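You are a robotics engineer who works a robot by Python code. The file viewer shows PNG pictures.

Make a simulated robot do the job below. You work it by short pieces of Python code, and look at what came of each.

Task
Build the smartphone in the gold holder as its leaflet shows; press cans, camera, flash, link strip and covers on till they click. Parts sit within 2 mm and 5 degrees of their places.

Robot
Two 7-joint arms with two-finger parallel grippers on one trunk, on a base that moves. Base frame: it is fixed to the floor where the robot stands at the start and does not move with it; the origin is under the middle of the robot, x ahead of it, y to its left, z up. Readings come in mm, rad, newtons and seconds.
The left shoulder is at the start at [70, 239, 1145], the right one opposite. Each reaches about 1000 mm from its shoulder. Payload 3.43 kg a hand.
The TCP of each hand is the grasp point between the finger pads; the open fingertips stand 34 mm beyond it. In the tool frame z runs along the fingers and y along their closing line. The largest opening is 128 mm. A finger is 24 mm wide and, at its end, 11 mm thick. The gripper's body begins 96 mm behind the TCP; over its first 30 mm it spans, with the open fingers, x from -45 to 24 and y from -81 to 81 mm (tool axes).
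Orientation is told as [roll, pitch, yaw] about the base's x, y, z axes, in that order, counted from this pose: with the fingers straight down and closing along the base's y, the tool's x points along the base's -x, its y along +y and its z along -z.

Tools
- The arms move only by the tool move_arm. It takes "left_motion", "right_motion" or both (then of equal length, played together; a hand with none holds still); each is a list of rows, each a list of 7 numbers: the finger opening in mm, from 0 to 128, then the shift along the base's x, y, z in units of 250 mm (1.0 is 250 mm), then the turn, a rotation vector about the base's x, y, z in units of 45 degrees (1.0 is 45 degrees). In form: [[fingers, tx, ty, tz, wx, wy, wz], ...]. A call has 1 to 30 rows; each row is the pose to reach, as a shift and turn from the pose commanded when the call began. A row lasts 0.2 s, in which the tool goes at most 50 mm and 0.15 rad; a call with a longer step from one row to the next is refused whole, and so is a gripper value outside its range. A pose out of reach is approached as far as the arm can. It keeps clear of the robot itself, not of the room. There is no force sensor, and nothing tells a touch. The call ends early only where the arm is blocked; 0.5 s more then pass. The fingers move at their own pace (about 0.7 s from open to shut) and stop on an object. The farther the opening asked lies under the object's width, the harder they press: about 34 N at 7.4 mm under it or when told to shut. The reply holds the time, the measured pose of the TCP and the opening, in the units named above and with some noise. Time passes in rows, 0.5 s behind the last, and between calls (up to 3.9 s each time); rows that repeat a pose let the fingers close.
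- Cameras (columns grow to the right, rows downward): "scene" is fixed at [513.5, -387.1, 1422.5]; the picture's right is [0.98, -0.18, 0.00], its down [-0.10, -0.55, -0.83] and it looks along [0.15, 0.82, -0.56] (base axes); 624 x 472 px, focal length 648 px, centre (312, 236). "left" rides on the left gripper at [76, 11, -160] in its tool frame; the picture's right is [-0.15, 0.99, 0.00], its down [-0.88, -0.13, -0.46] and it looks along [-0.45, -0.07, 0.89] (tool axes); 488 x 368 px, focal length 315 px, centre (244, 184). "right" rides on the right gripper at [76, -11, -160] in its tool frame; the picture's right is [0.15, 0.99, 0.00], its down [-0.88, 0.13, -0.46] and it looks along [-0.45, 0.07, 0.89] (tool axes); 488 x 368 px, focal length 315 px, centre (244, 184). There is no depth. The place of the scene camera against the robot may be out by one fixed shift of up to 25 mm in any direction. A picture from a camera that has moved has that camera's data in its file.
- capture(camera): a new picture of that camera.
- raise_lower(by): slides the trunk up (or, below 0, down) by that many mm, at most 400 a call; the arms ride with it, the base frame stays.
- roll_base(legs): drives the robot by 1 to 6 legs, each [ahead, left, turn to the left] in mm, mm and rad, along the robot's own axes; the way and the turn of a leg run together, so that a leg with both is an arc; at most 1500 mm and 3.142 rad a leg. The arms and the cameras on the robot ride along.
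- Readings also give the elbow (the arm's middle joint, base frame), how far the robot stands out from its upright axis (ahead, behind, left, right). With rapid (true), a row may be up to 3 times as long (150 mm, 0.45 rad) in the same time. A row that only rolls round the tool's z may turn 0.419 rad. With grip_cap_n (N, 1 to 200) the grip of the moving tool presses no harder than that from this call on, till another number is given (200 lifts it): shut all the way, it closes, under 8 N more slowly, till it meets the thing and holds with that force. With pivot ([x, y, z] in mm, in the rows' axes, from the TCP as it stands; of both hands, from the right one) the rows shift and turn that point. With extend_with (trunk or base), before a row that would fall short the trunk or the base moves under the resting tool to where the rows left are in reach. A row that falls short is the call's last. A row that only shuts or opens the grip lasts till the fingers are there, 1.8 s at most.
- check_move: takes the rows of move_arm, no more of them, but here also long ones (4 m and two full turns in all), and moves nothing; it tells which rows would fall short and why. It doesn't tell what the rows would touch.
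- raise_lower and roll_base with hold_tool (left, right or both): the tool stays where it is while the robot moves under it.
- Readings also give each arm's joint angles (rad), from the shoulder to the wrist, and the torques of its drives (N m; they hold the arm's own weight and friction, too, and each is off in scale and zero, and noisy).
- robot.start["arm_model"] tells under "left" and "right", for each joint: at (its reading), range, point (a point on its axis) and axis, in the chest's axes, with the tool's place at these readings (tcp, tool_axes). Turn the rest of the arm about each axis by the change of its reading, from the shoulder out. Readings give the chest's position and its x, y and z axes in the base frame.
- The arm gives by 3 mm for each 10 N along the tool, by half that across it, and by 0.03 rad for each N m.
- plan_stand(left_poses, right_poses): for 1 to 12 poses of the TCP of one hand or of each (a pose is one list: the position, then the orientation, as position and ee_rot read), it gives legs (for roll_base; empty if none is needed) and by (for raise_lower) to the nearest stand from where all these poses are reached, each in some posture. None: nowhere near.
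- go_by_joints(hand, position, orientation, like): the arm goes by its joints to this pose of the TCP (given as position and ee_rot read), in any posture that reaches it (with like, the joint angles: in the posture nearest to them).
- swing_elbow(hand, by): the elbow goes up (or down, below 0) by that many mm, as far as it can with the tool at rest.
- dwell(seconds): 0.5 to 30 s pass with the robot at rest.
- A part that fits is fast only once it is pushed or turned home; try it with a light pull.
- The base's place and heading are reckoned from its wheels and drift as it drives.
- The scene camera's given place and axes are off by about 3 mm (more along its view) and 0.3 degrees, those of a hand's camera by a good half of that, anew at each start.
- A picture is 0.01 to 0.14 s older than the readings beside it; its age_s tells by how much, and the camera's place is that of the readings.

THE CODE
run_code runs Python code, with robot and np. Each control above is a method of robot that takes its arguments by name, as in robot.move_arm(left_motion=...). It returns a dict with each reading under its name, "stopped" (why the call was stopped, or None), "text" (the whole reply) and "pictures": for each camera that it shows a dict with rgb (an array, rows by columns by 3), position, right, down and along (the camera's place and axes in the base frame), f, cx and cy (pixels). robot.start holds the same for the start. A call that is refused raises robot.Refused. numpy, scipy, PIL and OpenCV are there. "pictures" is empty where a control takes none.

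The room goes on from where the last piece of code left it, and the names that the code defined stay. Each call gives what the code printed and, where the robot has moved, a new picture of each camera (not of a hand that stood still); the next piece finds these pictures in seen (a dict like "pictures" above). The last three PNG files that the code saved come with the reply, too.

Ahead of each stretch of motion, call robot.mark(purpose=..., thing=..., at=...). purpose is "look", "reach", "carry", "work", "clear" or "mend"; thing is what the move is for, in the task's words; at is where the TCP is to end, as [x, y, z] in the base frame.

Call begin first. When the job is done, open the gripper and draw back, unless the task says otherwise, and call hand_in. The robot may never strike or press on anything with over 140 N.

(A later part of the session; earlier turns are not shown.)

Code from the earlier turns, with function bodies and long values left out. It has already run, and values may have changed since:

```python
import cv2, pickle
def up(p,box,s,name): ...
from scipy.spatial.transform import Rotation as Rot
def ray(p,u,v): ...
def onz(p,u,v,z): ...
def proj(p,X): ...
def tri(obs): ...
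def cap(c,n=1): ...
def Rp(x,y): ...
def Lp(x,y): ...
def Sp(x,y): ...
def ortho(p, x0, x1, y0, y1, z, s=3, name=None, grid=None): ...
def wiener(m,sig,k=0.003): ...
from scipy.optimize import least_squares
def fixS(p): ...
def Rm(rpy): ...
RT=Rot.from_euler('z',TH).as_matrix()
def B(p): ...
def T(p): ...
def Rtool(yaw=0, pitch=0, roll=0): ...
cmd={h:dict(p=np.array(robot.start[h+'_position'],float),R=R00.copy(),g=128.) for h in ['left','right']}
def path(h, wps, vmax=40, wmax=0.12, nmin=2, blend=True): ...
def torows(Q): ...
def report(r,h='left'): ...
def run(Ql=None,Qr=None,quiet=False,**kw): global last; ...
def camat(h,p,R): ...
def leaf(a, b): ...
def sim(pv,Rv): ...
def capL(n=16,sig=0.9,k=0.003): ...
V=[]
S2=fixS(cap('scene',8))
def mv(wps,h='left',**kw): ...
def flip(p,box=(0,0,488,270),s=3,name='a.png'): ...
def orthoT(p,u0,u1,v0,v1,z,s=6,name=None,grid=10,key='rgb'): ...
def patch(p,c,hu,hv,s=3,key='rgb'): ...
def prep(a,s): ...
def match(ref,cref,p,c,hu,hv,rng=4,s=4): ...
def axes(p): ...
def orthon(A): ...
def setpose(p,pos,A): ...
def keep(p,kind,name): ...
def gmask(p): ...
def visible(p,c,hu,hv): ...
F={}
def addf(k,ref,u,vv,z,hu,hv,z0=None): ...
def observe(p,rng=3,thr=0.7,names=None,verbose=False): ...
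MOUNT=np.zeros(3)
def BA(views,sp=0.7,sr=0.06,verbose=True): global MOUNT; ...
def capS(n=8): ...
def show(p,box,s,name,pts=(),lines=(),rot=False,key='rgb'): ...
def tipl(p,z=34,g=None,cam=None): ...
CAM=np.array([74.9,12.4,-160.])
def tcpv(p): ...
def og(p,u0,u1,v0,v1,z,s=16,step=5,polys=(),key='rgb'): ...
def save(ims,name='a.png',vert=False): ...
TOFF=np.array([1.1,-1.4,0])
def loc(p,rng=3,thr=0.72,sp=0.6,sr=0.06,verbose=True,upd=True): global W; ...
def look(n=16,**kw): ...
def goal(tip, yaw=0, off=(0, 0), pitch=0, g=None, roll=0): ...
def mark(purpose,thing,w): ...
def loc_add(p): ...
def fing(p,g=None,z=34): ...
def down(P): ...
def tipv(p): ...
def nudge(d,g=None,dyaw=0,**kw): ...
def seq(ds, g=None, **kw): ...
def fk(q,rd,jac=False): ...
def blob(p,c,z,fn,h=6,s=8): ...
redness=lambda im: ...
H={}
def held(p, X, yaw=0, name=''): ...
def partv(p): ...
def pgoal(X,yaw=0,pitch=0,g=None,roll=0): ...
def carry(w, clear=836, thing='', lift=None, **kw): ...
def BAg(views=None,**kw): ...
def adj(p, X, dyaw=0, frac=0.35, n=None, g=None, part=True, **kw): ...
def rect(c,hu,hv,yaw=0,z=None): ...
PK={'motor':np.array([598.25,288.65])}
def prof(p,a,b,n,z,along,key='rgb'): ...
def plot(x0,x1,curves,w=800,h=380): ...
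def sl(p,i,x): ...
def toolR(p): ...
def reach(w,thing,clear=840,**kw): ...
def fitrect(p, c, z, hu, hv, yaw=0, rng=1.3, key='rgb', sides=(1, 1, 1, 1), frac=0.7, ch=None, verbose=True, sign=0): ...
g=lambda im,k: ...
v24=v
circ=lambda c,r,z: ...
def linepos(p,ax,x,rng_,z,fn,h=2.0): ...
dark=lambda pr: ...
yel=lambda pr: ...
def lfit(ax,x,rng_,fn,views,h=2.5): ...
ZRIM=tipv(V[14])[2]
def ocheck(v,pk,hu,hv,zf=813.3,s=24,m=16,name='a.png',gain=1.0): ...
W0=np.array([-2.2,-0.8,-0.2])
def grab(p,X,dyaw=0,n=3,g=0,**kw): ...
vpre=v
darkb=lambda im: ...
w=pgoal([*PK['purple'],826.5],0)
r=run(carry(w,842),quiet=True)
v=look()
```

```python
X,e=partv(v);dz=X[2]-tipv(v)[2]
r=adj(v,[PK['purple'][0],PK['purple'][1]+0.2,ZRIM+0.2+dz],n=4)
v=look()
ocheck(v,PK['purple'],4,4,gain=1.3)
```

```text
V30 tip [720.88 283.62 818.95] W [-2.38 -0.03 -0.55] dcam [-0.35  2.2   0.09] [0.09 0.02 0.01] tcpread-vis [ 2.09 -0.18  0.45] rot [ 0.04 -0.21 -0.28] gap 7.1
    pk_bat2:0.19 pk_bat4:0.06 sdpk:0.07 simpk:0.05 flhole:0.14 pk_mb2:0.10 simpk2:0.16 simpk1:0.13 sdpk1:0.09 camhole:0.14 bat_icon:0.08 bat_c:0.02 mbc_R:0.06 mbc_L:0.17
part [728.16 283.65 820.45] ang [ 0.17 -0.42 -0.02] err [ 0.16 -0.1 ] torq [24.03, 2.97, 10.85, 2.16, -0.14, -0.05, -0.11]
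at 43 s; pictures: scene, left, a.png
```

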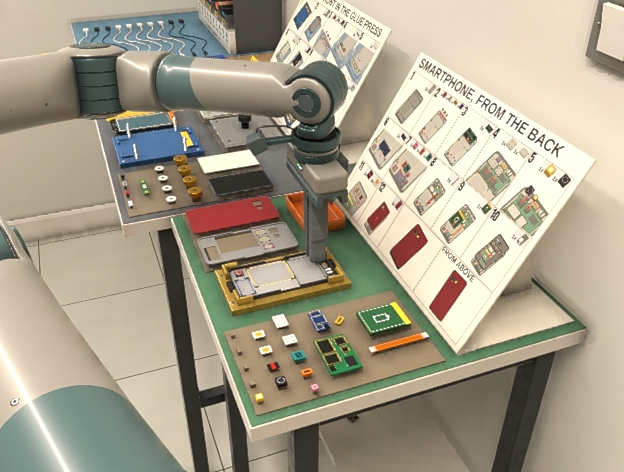

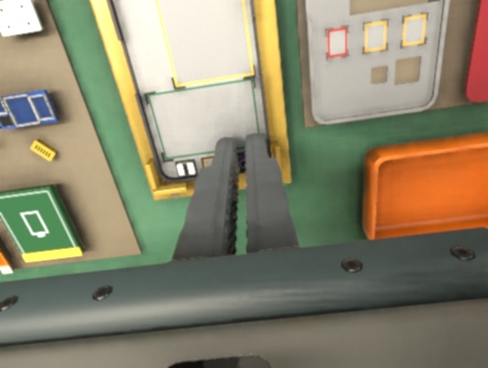

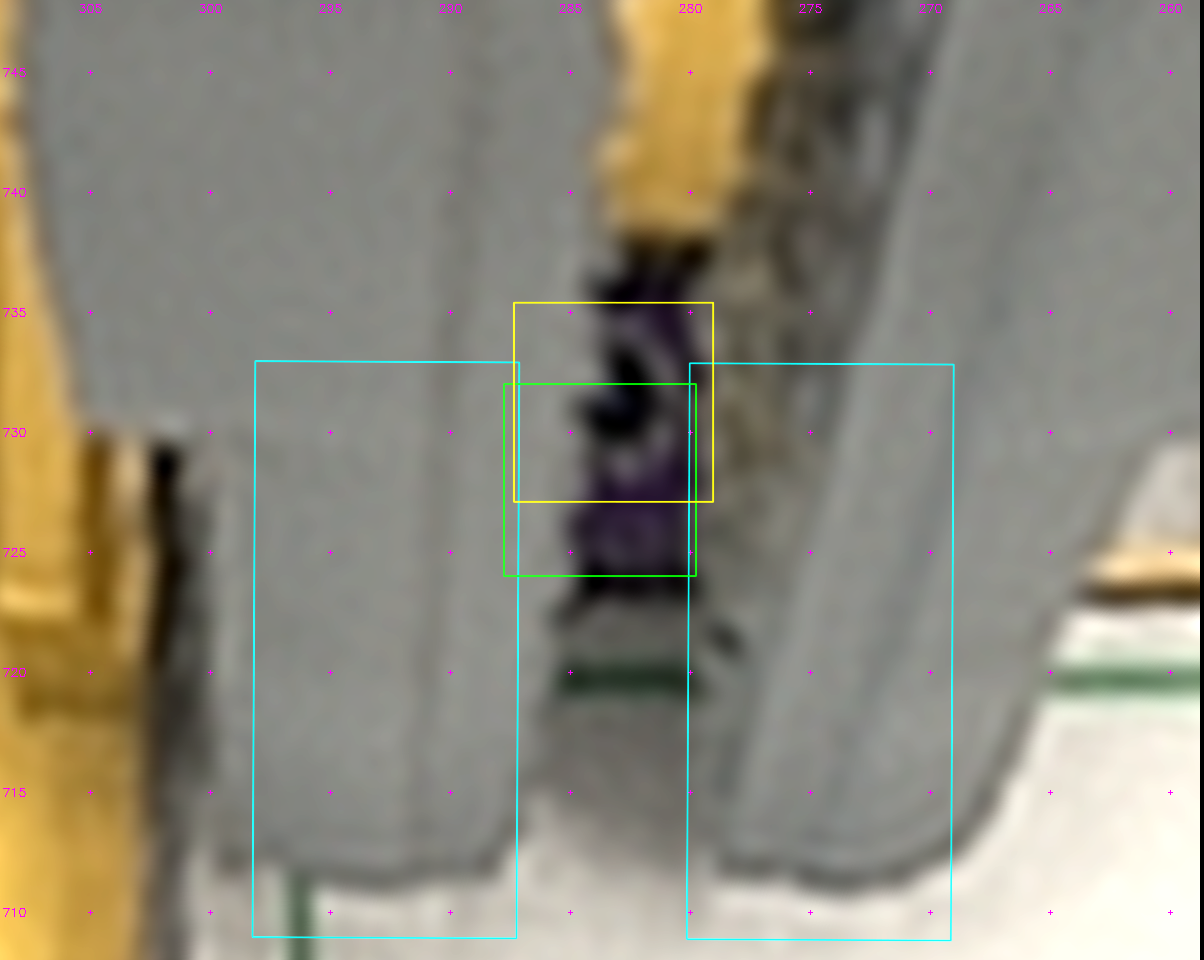

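```python
r=seq([[0,0,0,11.5]])
v=look()
print(r['t'],r['left_joint torques'])
im=og(v,712,744,232,300,817.3,22,polys=[(rect(PK['purple'],4,4),(255,255,0)),(rect(PK['white'],4,5.5),(255,255,0))])
save([np.clip(im*1.3,0,255).astype(np.uint8)])
yb=lambda im:(im[...,0]+im[...,1])/2-im[...,2]-45
o=[(p,*proj(p,B(blob(p,(704,146),805.2,yb,12,4)))) for p in (V[5],V[8],v24,V[25],V[29])];X,e=tri(o);print(T(X),e)
save([og(p,680,735,122,172,805.3,15) for p in (v24,V[5])],'b.png')
```

```text
V31 tip [720.84 283.58 819.37] W [-2.39 -0.04 -0.13] dcam [-0.3   2.24  0.08] [0.1  0.02 0.02] tcpread-vis [ 2.1  -0.17  0.53] rot [-0.   -0.15 -0.29] gap 11.6
    pk_bat2:0.17 pk_bat4:0.04 sdpk:0.07 simpk:0.06 flhole:0.10 pk_mb2:0.19 simpk2:0.15 simpk1:0.14 sdpk1:0.09 camhole:0.11 bat_icon:0.08 bat_c:0.07 mbc_R:0.08 mbc_L:0.13
43.9 [24.82, 3.96, 10.98, 2.01, -0.01, -0.21, -0.11]
[703.98 145.04 805.56] [0.07, 0.05, 0.02, 0.03, 0.02]
at 44 s; pictures: scene, left, a.png, b.png
```

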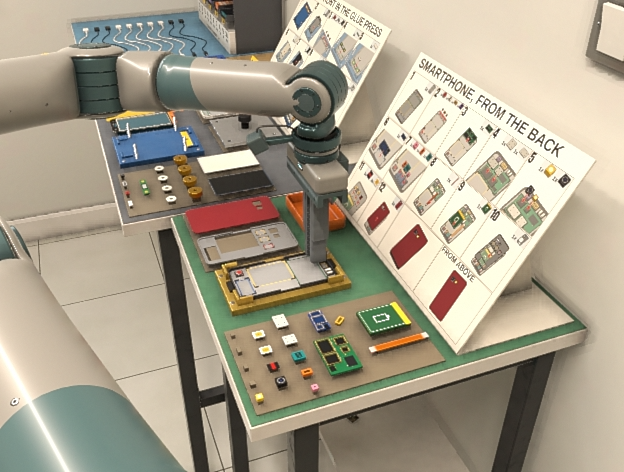

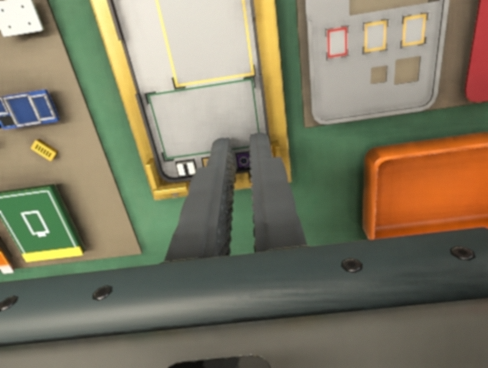

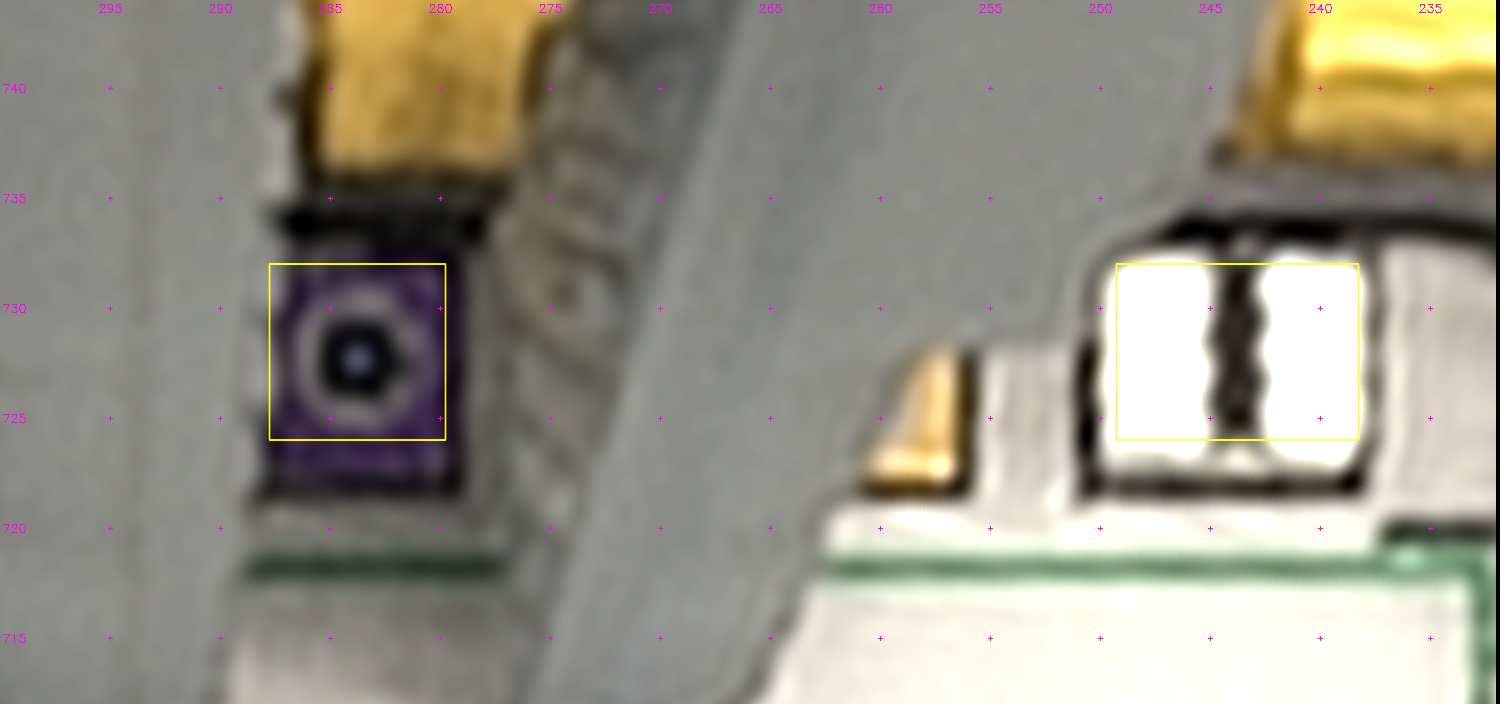

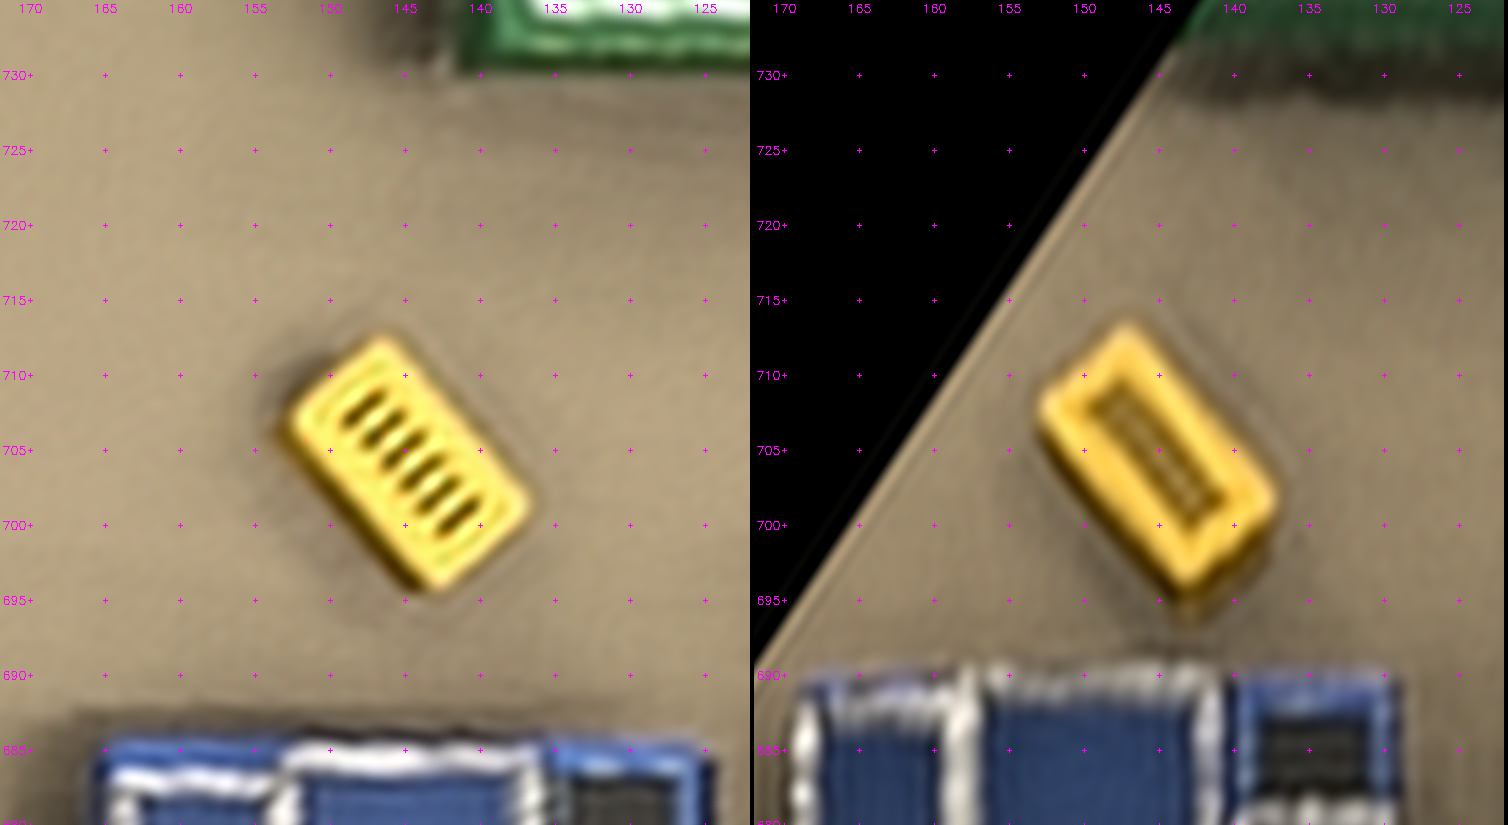

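```python
def corners(p,c,z,hu,hv,yaw,**kw):
    # yaw refinement from the two halves of the long edges
    R=Rot.from_euler('z',yaw,degrees=True).as_matrix()[:2,:2];out=[]
    for sg in(1,-1):
        o,cc=fitrect(p,np.array(c[:2])+R[:,0]*sg*hu*0.42,z,hu*0.4,hv,yaw,sides=(0,0,1,1),frac=0.9,verbose=False,**kw);out.append(o[2:])
    return yaw+np.degrees(np.array([out[0][0]-out[1][0],out[1][1]-out[0][1]])/(hu*0.84))
for p in (v24,V[25],V[29],V[31]):
    fitrect(p,(704.1,144.8),805.6,7.5,4,42,ch=(-1,-1,0));print(corners(p,(704.1,144.8),805.6,7.5,4,42,ch=(-1,-1,0)))
fp=lambda c,yaw,g,th=12.3:[rect(np.array(c[:2])+sg*(g/2+th/2)*np.array([-np.sin(np.radians(yaw)),np.cos(np.radians(yaw))]),12,th/2,yaw) for sg in(1,-1)]
c=np.array([704.1,144.8])+3.3*np.array([.743,.669])
save([og(v24,660,745,115,180,z,11,polys=fp(c,42,11.5)) for z in (812,809.3)],'a.png')
save([og(p,660,745,115,180,812,11) for p in (V[5],S2)],'b.png')
print(T(v24['position']),T(V[5]['position']))
```

```text
V24 edges [7.78 7.78 4.6  4.36] centre [704.02 144.89] size 15.552129613898092 8.961750630066433
[39.91 41.41]
   V25 edges [7.69 7.8  4.47 4.38] centre [704.02 144.8 ] size 15.486836619570585 8.850471422217815
[40.89 41.56]
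   V29 edges [7.66 7.83 4.46 4.46] centre [704.04 144.74] size 15.49531809271021 8.924770703475772
[41.02 41.19]
   V31 edges [7.64 7.87 4.37 4.48] centre [704.05 144.68] size 15.50721534297148 8.84493845622563
[38.83 40.74]
[ 645.64  257.36 1018.68] [ 515.3   130.34 1011.11]
at 44 s; pictures: a.png, b.png
```

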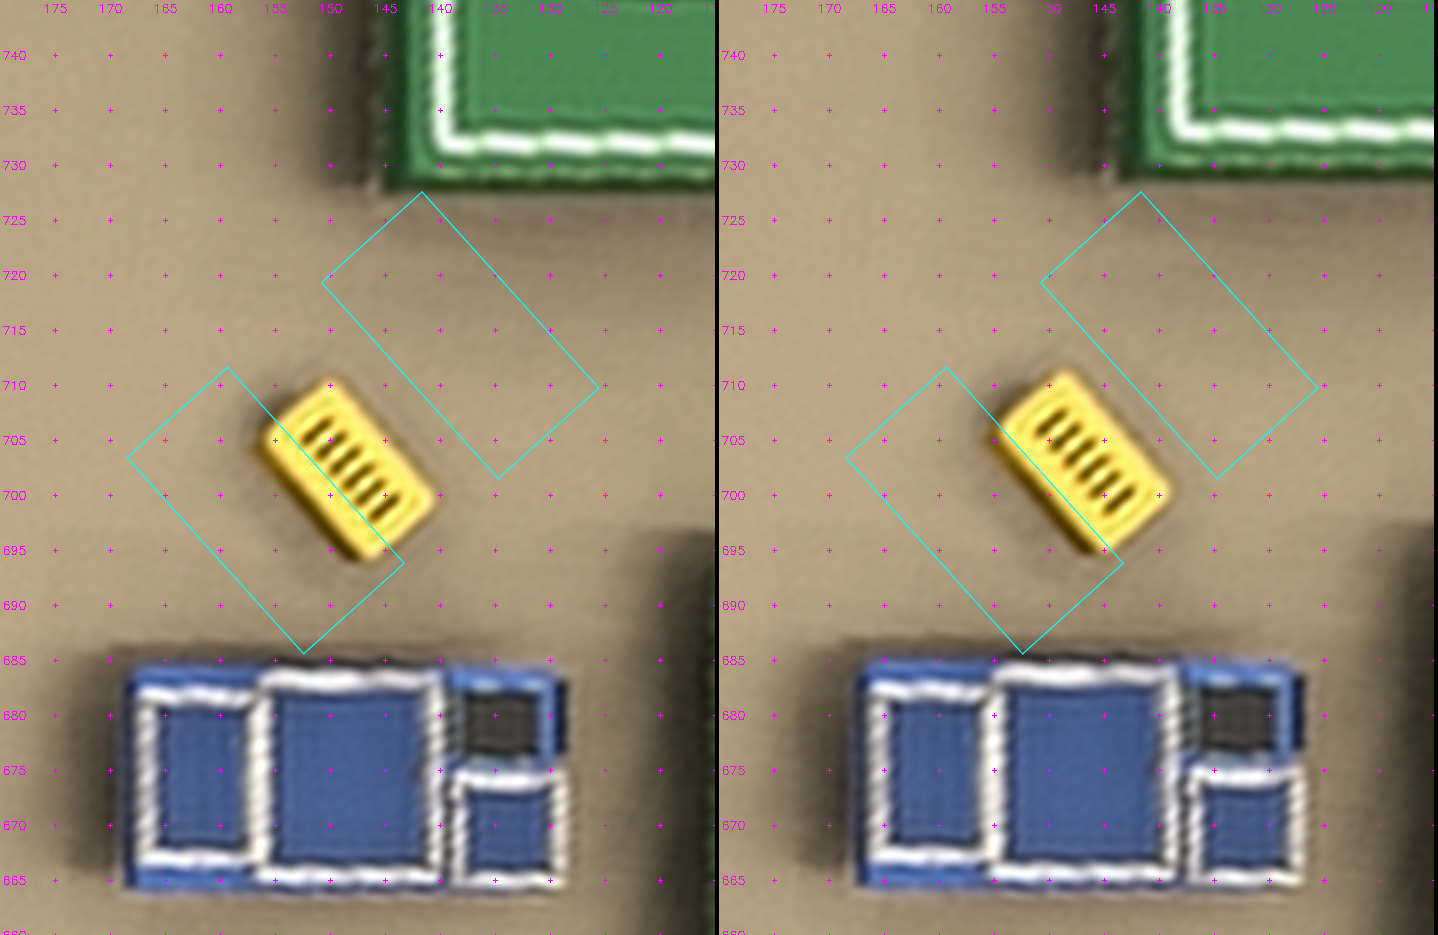

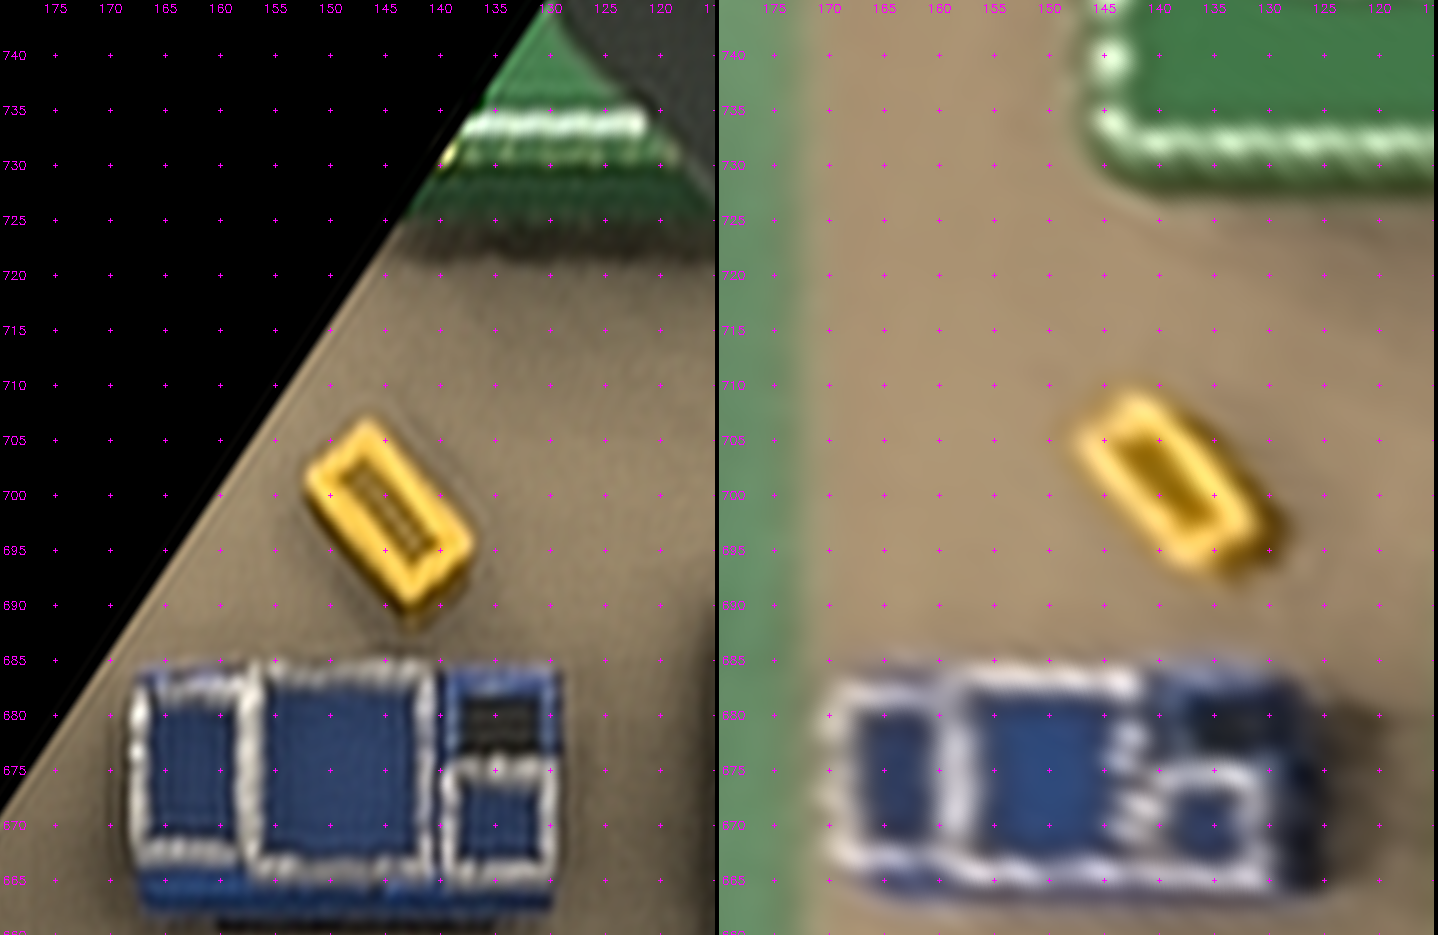

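```python
for k in ['pk_purple','pk_purple2']:F[k]['alive']=False
EAR=np.array([704.03,144.8]);W=np.array([-2.4,-0.4,-0.5])
w=goal([*EAR,819.5],40.7,(3.3,0))
r=reach(w,'earpiece')
v=look()
def fing(p,g=None,z=34,th=12.3):
    R=toolR(p);t=p['position']-R@CAM;g=(p['gap'] if g is None else g)/2
    return [np.array([T(t+R@np.array([x,sg*y,z])) for x,y in[(-12,g),(12,g),(12,g+th),(-12,g+th)]]) for sg in(-1,1)]
def fshow(v,c,z,hu=35,hv=35,s=14,extra=(),name='a.png',gain=1.0):
    save([np.clip(og(v,c[0]-hu,c[0]+hu,c[1]-hv,c[1]+hv,z,s,polys=down(fing(v))+list(extra))*gain,0,255).astype(np.uint8)],name)
fshow(v,EAR,805.6,extra=[(rect(EAR,7.5,4,41),(0,255,0)),(rect((706.45,140),22.05,35),(255,0,0))])
print(EAR+3.3*np.array([.758,.652]))
```

```text
V32 tip [706.17 146.13 818.98] W [-2.59 -1.29 -1.02] dcam [-1.82  1.67  0.03] [-0.03  0.04  0.01] tcpread-vis [1.34 0.63 1.72] rot [ 0.12  0.29 -0.06] gap 11.6
    canL:0.21 mbchip:0.21 mbcan:0.16 mbcam:0.11 pk_sub2:0.27 pk_bat:0.04 pk_bat2:0.08 pk_bat4:0.14 stripEnd:0.13 sub_mid:0.08 mbc_R:0.14 mbc_L:0.23 matFR:0.34
[706.53 146.95]
at 47 s; pictures: scene, left, a.png
```

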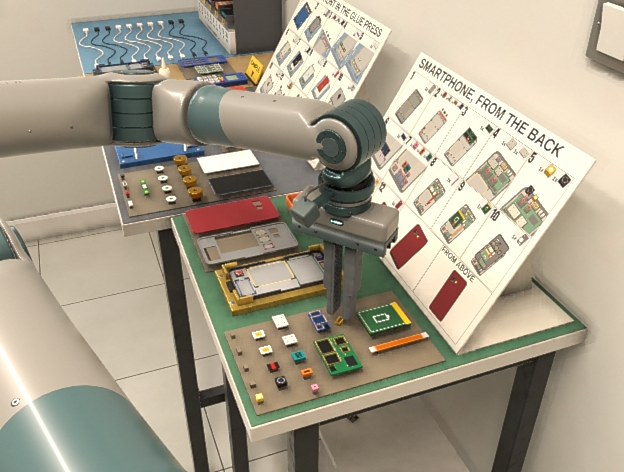

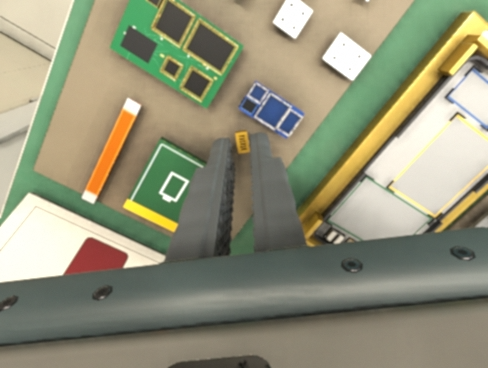

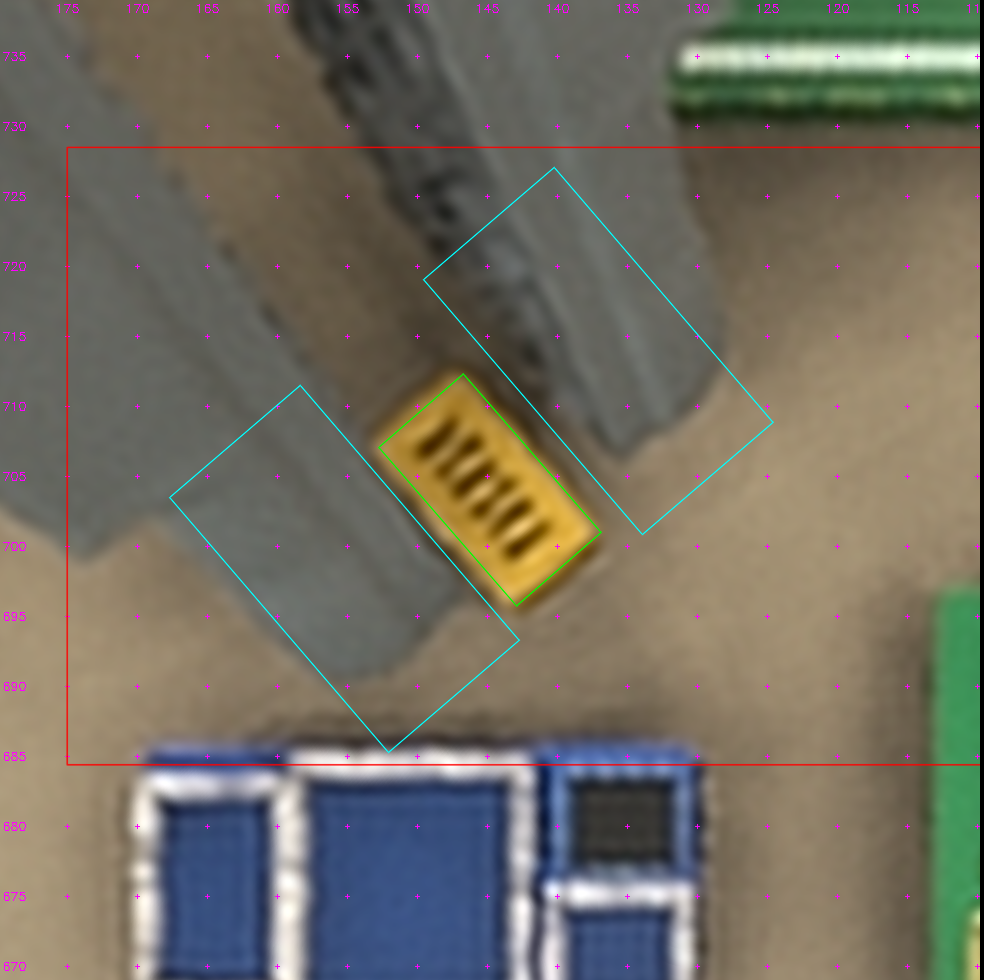

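```python
r=adj(v,[706.45,146.8,808.6],part=False,n=5,frac=0.3)
v=look()
fshow(v,EAR,805.6,extra=[(rect(EAR,7.5,4,41),(0,255,0)),(rect((706.45,140),22.05,35),(255,0,0))]);print(r['left_joint torques'],V[-2]['rd']['left_joint torques'])
```

```text
V33 tip [706.15 147.93 810.39] W [-3.01 -0.16  0.77] dcam [-1.71  1.06  0.21] [0.   0.06 0.  ] tcpread-vis [2.6  0.45 1.41] rot [0.1  0.08 0.03] gap 11.6
    canL:0.21 mbchip:0.18 mbcan:0.07 mbcam:0.13 pk_sub2:0.30 pk_bat:0.08 pk_bat2:0.23 stripEnd:0.12 sub_mid:0.09 mbc_R:0.32 matFR:0.22
[26.17, 1.92, 10.59, 2.83, -0.18, -0.03, -0.07] [26.31, 2.32, 11.04, 3.09, -0.16, -0.01, -0.03]
at 48 s; pictures: scene, left, a.png
```

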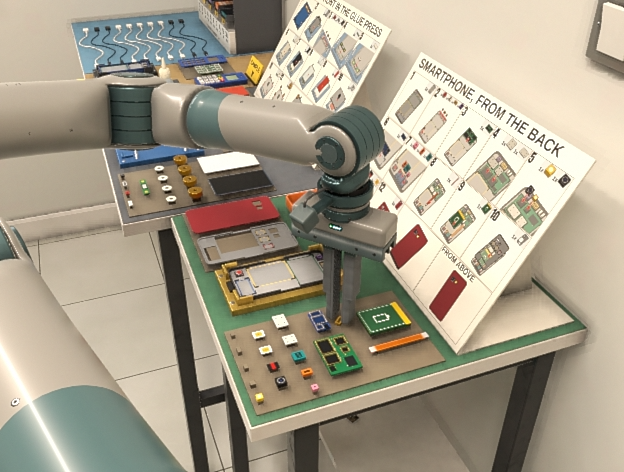

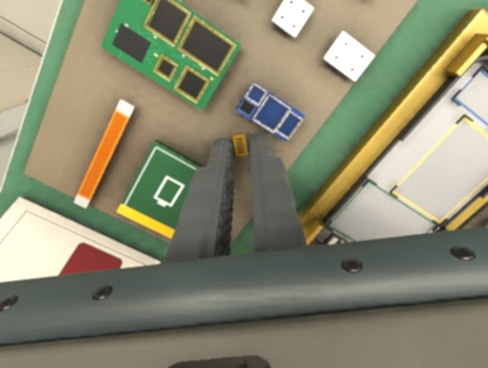

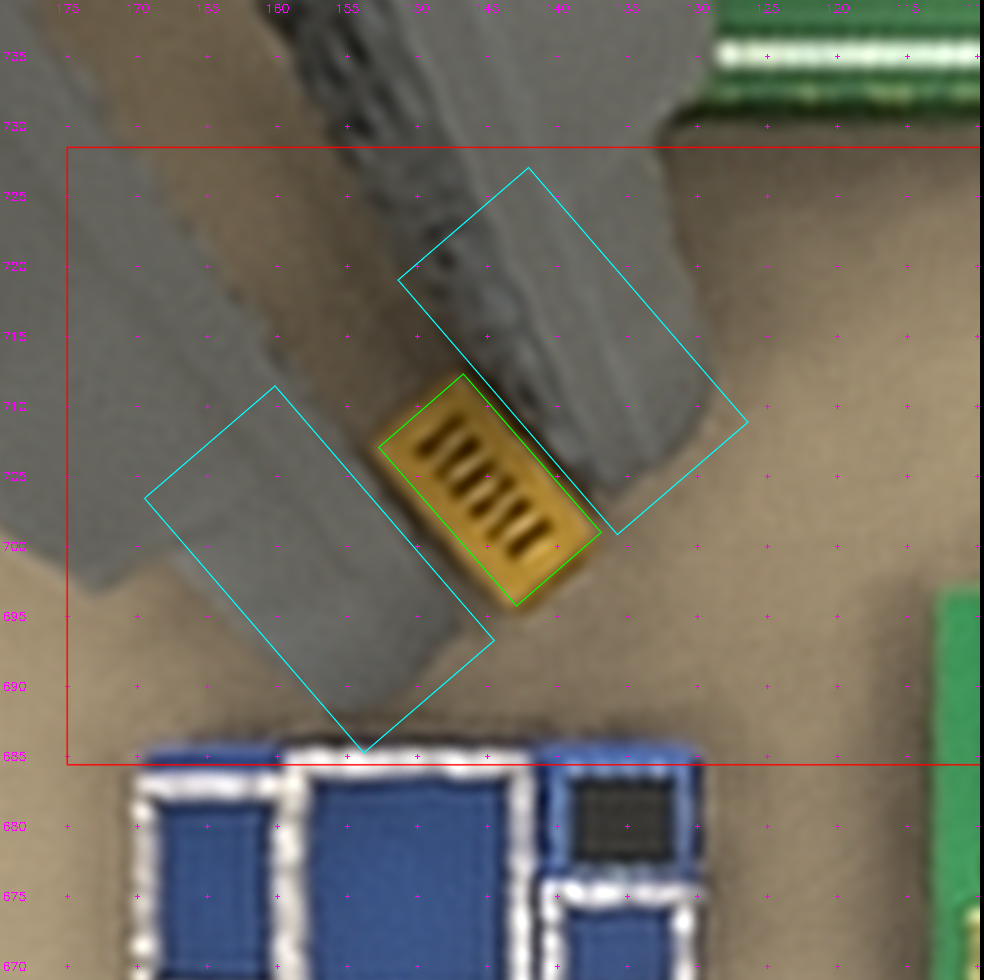

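```python
W0=np.array([-2.55,-0.45,-0.45])
def bias(k=0.6): return (W-W0)*k     # add to the aim: the next call's error falls back toward the mean
vpre=v
r=grab(v,np.array([706.45,146.85,804.9])+bias())
v=look()
fshow(v,EAR,805.6,20,20,24,extra=[(rect(EAR,7.5,4,41),(0,255,0))],gain=1.3);print(r['left_joint torques'])
for p in (vpre,v): fitrect(p,EAR,805.6,7.5,4,41,ch=(-1,-1,0))
q=match(vpre,(*EAR,805.6),v,(*EAR,805.6),3,3,2);print(q[1:])
```

```text
V34 tip [706.01 146.32 804.84] W [-3.1  -0.87 -0.02] dcam [-1.23  2.18 -0.42] [-0.    0.02  0.01] tcpread-vis [ 1.87 -0.03  0.56] rot [0.12 0.2  0.03] gap 6.8
    canL:0.22 mbchip:0.20 mbcan:0.15 mbcam:0.17 pk_sub2:0.28 pk_bat:0.13 pk_bat2:0.29 stripEnd:0.16 sub_mid:0.07 mbc_R:0.33 matFR:0.45
[27.1, 1.67, 10.68, 2.64, -0.1, -0.09, -0.1]
   V33 edges [7.98 7.34 4.76 4.12] centre [704.06 145.25] size 15.324873699374702 8.883678143790636
   V34 edges [8.18 7.13 3.03 3.67] centre [704.64 144.9 ] size 15.309890912182194 6.695981768442634
(0.8047739267349243, array([-1.05, -1.41,  0.  ]))
at 49 s; pictures: scene, left, a.png
```

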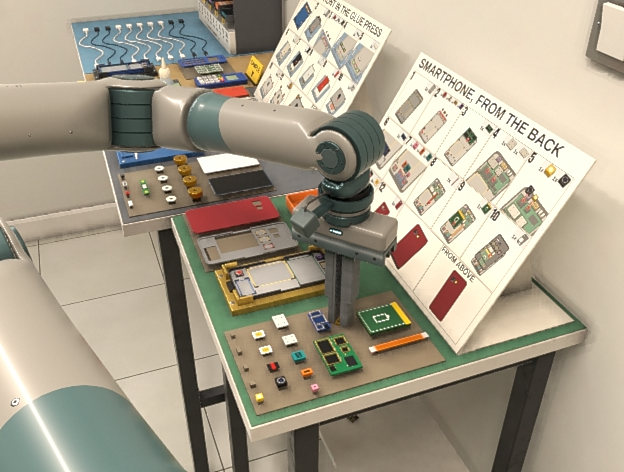

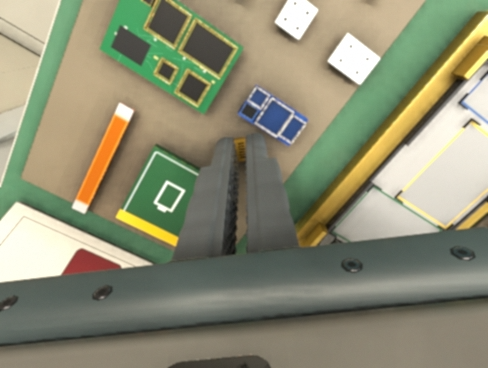

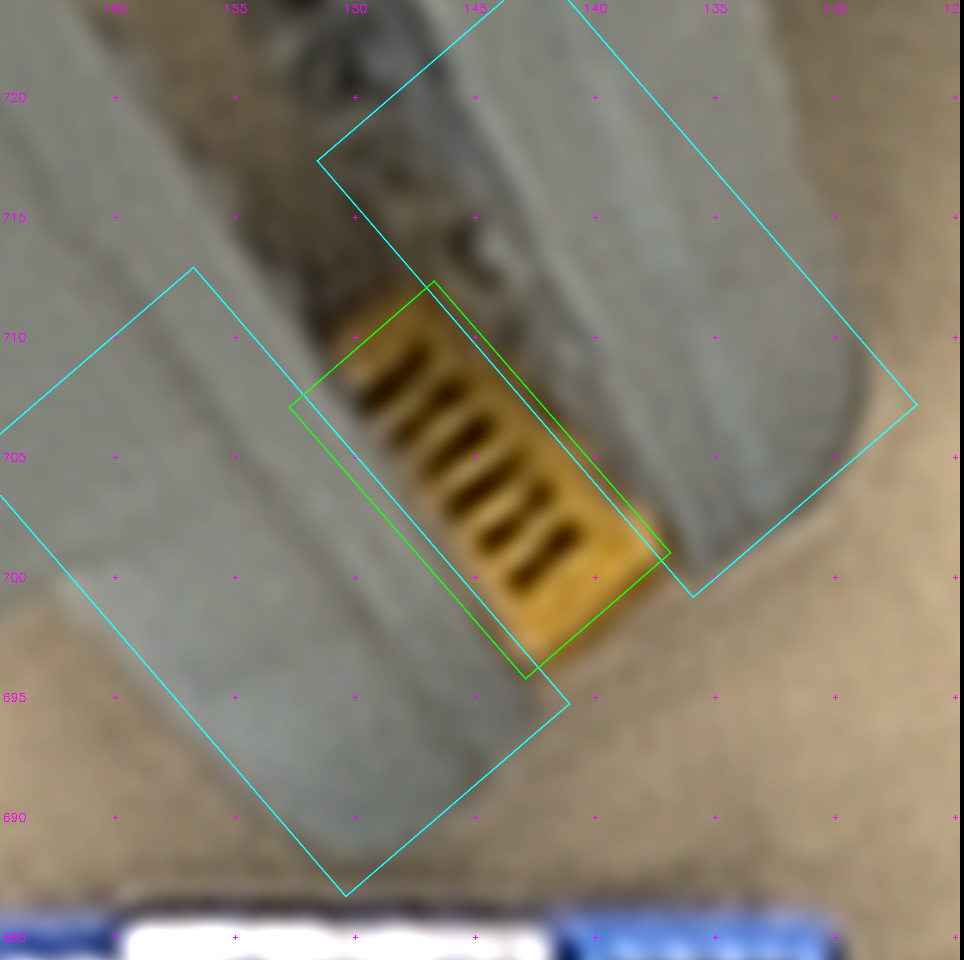

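```python
def tyaw(p): 
    f=T(toolR(p)@np.array([-1.,0,0]));return np.degrees(np.arctan2(f[1],f[0]))
held(v,[704.36,144.97,806.0],yaw=tyaw(v)-90,name='ear')
W=W0.copy()
w=pgoal([*PK['ear'],826.5],90)
Q=carry(w,842,lift=16)
print(robot.check_move(left_motion=torows(Q))['text'])
mark('carry','earpiece',w)
r=run(Q,quiet=True)
v=look()
ocheck(v,PK['ear'],4,7.5,gain=1.3,m=20,s=20)
```

```text
in hand at [ 2.14  0.06 32.85]
every row is in reach
V35 tip [726.29 265.79 825.97] W [-4.35 -0.58  0.17] dcam [-1.9   1.03  1.08] [ 0.05  0.1  -0.02] tcpread-vis [ 1.37  1.21 -0.87] rot [ 0.06 -0.04 -0.31] gap 6.8
    pk_sub1:0.33 pk_sub2:0.18 pk_sub3:0.02 pk_bat:0.30 pk_bat2:0.64 pk_bat4:0.15 pk_mb2:0.26 holdNL:2.85 mbc_R:0.30
part [726.21 263.66 827.12] ang [ 0.13 -0.26 -0.31] err [-1.79 -0.09] torq [24.62, 4.25, 11.0, 3.15, -0.2, -0.01, -0.03]
at 52 s; pictures: scene, left, a.png
```

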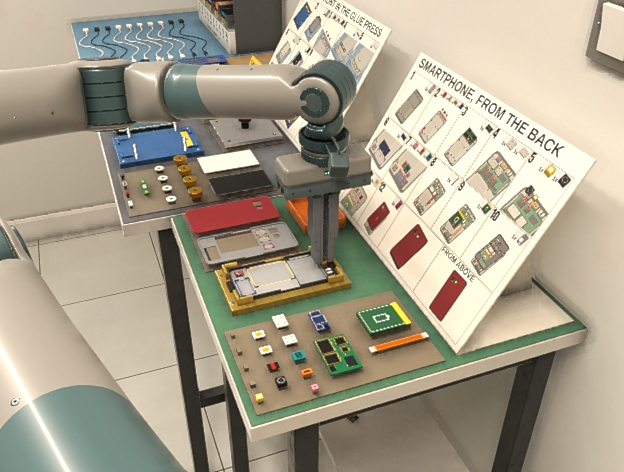

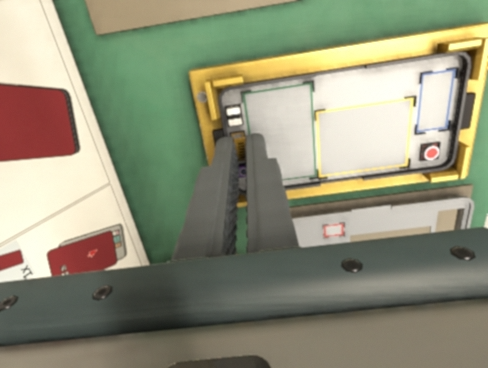

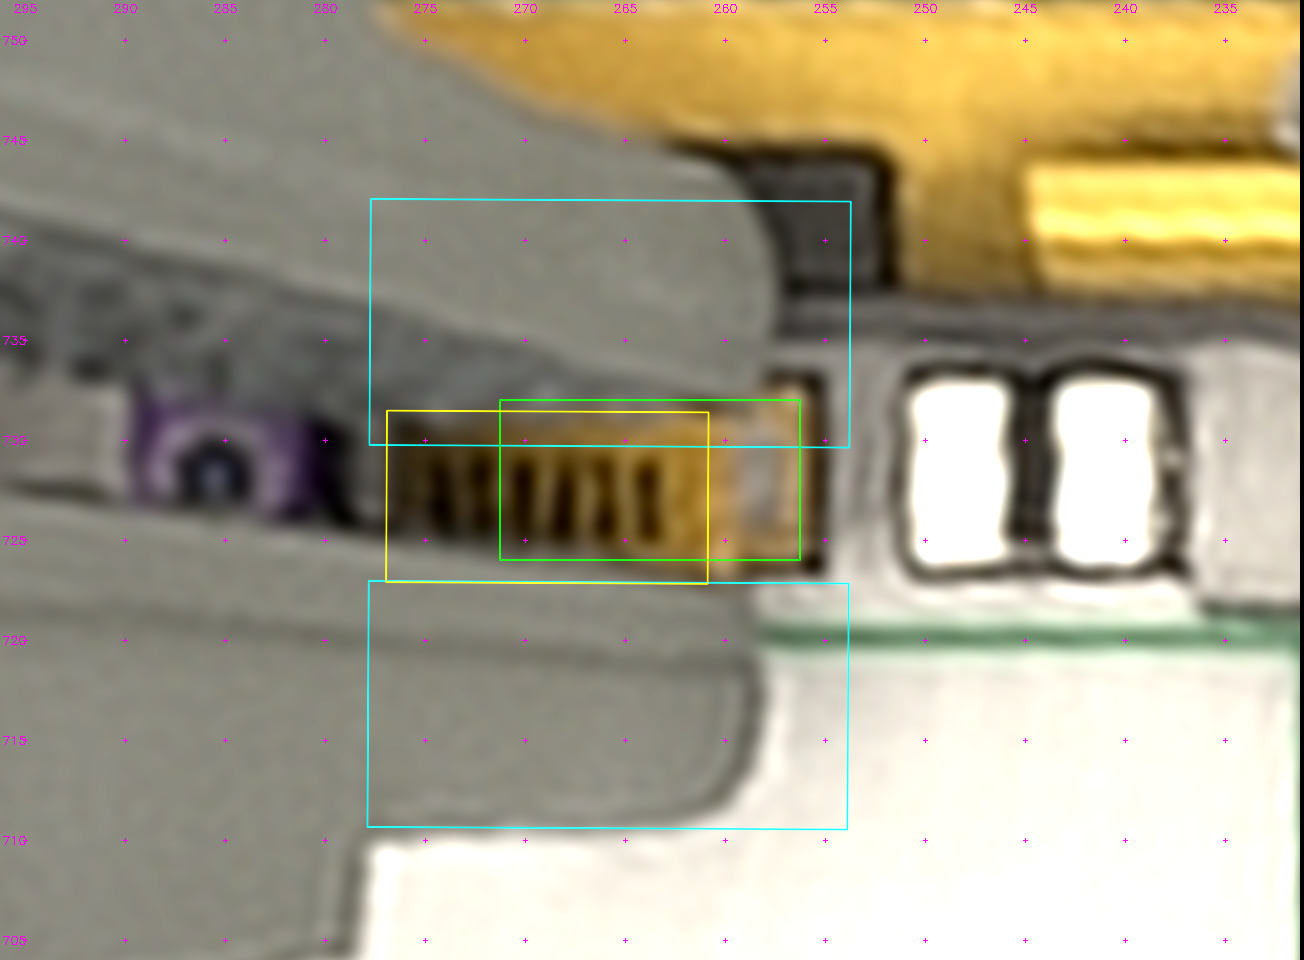

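```python
def zmap(u,v_):
    if 582<u<737 and 225<v_<303: return ZPH
    if 566<u<752 and 212<v_<315: return 812
    if 546<u<805 and 28<v_<184: return 809
    if 555<u<715 and 322<v_<510: return 810
    return None
ZPH=814
def autof(p,n=40):
    g=cv2.cvtColor(p['rgb'],cv2.COLOR_RGB2GRAY);mk=(1-cv2.dilate(gmask(p),np.ones((17,17),np.uint8)))*255
    mk[:10]=0;mk[:,:10]=0;mk[:,-10:]=0
    if H and H.get('size') is not None:
        X,e=partv(p);P=rect(X,H['size'][0]+7,H['size'][1]+7,e[2],X[2])@RT.T;cv2.fillConvexPoly(mk,np.int32(proj(p,P)),0)
    cs=cv2.goodFeaturesToTrack(cv2.GaussianBlur(g,(0,0),1.0),150,0.02,11,mask=mk,blockSize=5)
    out=[]
    for c in cs[:,0]+0.5:
        X=T(onz(p,*c,812));z=zmap(X[0],X[1])
        if z is not None: out.append(T(onz(p,*c,z)))
        if len(out)>=n:break
    return out
def relook(ref,n=16,verbose=True):
    # pose of a new picture relative to a nearby earlier one
    global W
    p=capL(n);keep(p,'L','V%d'%p['id']);A1=p['A0']@Rot.from_rotvec(np.radians(MOUNT)).as_matrix()
    pos1=p['pos0']+0.5*ref['d'][:3];d=np.zeros(6);Xs=autof(ref)
    for it in range(2):
        setpose(p,pos1+d[:3],Rot.from_rotvec(np.radians(d[3:])).as_matrix()@A1)
        X=[];uv=[]
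        for x in Xs:
            if not visible(p,x,4,4): continue
            q=match(ref,x,p,x,4,4,3 if it==0 else 1)
            if q and q[1]>0.85: X.append(B(x));uv.append(q[0])
        X=np.array(X);uv=np.array(uv)
        def e_(d):
            c=(X-pos1-d[:3])@(Rot.from_rotvec(np.radians(d[3:])).as_matrix()@A1)
            return np.array([244,184])+p['f']*c[:,:2]/c[:,2:]-uv
        def res(d):
            e=e_(d)/0.1;n=np.linalg.norm(e,axis=1,keepdims=True)+1e-9;e=e*np.sqrt(4*np.log1p(n**2/4))/n
            return np.r_[e.ravel(),d[:3]/0.8,d[3:]/0.08]
        d=least_squares(lambda d:np.r_[e_(d).ravel()/0.3,d[:3]/0.8,d[3:]/0.08],d).x;d=least_squares(res,d).x
    setpose(p,pos1+d[:3],Rot.from_rotvec(np.radians(d[3:])).as_matrix()@A1);p['d']=np.r_[p['position']-p['pos0'],d[3:]]
    W=tcpv(p)-T(p['cmd']['p']+p['cmd']['R']@TOFF)
    if verbose: print(p['name'],'tip',tipv(p),'W',W,'n',len(X),'med err %.2f'%np.median(np.linalg.norm(e_(d),axis=1)),'gap',p['gap'],'torq',p['rd']['left_joint torques'])
    return p
v35=v;X,e=partv(v);dz=X[2]-tipv(v)[2]
PK['ear']=np.array([728.25,263.7])
r=adj(v,np.array([*PK['ear'],ZRIM+0.6+dz])+bias(0.3),dyaw=0.3,n=4)
v=relook(v35)
ocheck(v,PK['ear'],4,7.5,gain=1.3,m=20,s=20)
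```

```text
V36 tip [728.02 265.55 819.77] W [-4.12 -0.81  0.37] n 39 med err 0.12 gap 6.8 torq [24.5, 4.51, 10.64, 3.1, -0.12, 0.0, -0.06]
part [727.96 263.42 820.92] ang [ 0.09 -0.27  0.2 ] err [-0.29 -0.28] torq [24.5, 4.51, 10.64, 3.1, -0.12, 0.0, -0.06]
at 54 s; pictures: scene, left, a.png
```

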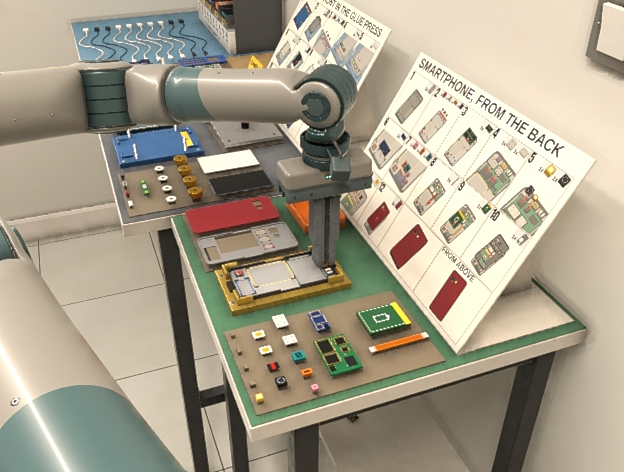

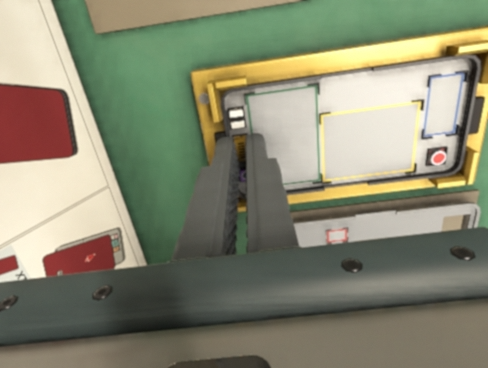

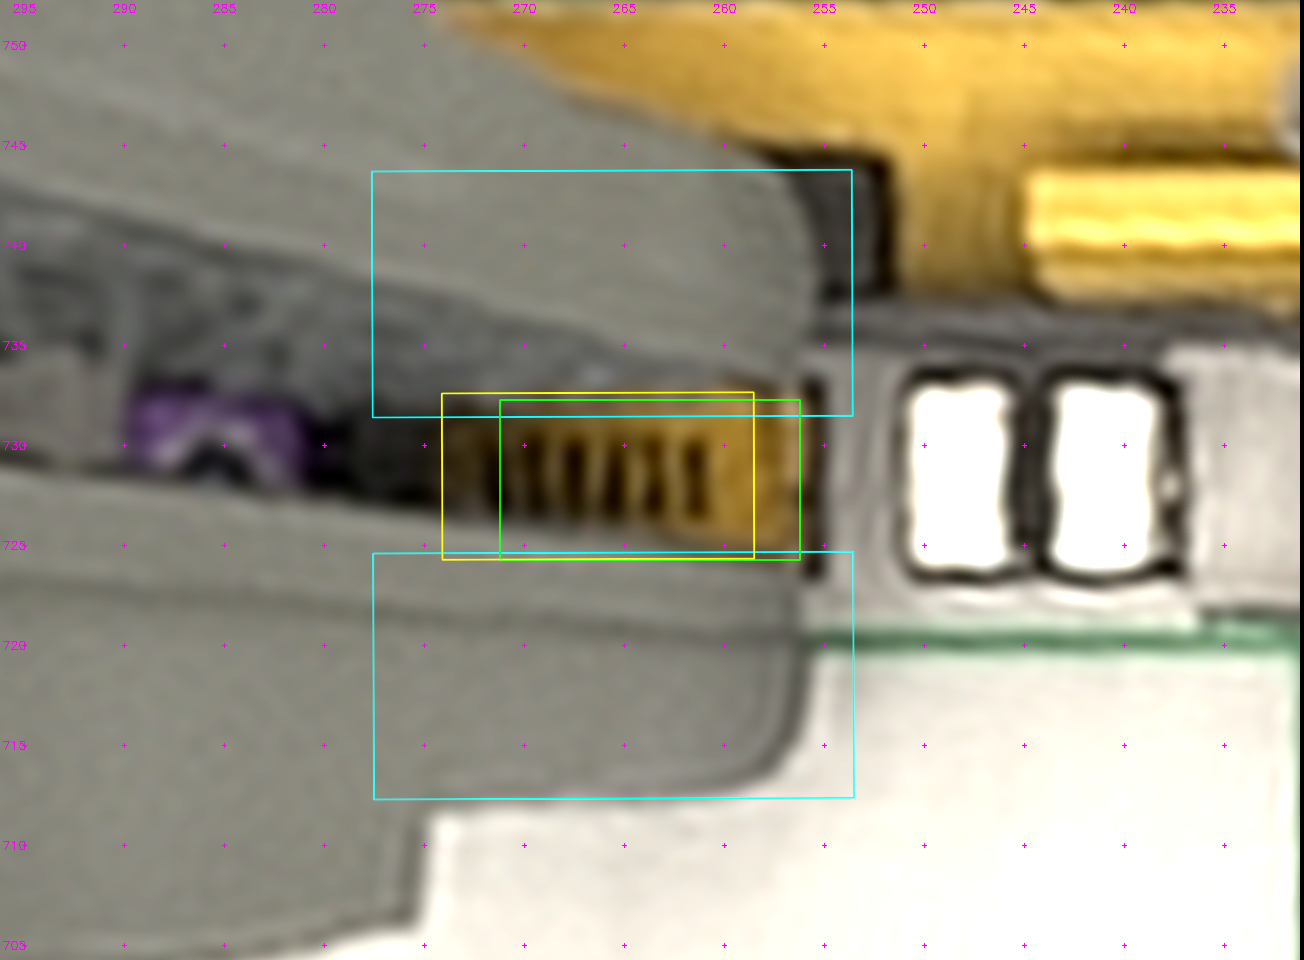

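```python
r=seq([[0.3,0.25,-0.3],[0.3,0.25,-1.0],[0.3,0.25,-1.5]])
v=relook(v35)
ocheck(v,PK['ear'],4,7.5,gain=1.3,m=12,s=20)
```

```text
V37 tip [727.97 265.67 819.51] W [-4.48 -0.93  1.61] n 39 med err 0.13 gap 6.8 torq [23.37, 4.43, 10.12, 3.04, -0.14, -0.06, -0.05]
part [727.92 263.53 820.66] ang [ 0.07 -0.31  0.2 ] err [-0.33 -0.17] torq [23.37, 4.43, 10.12, 3.04, -0.14, -0.06, -0.05]
at 54 s; pictures: scene, a.png
```

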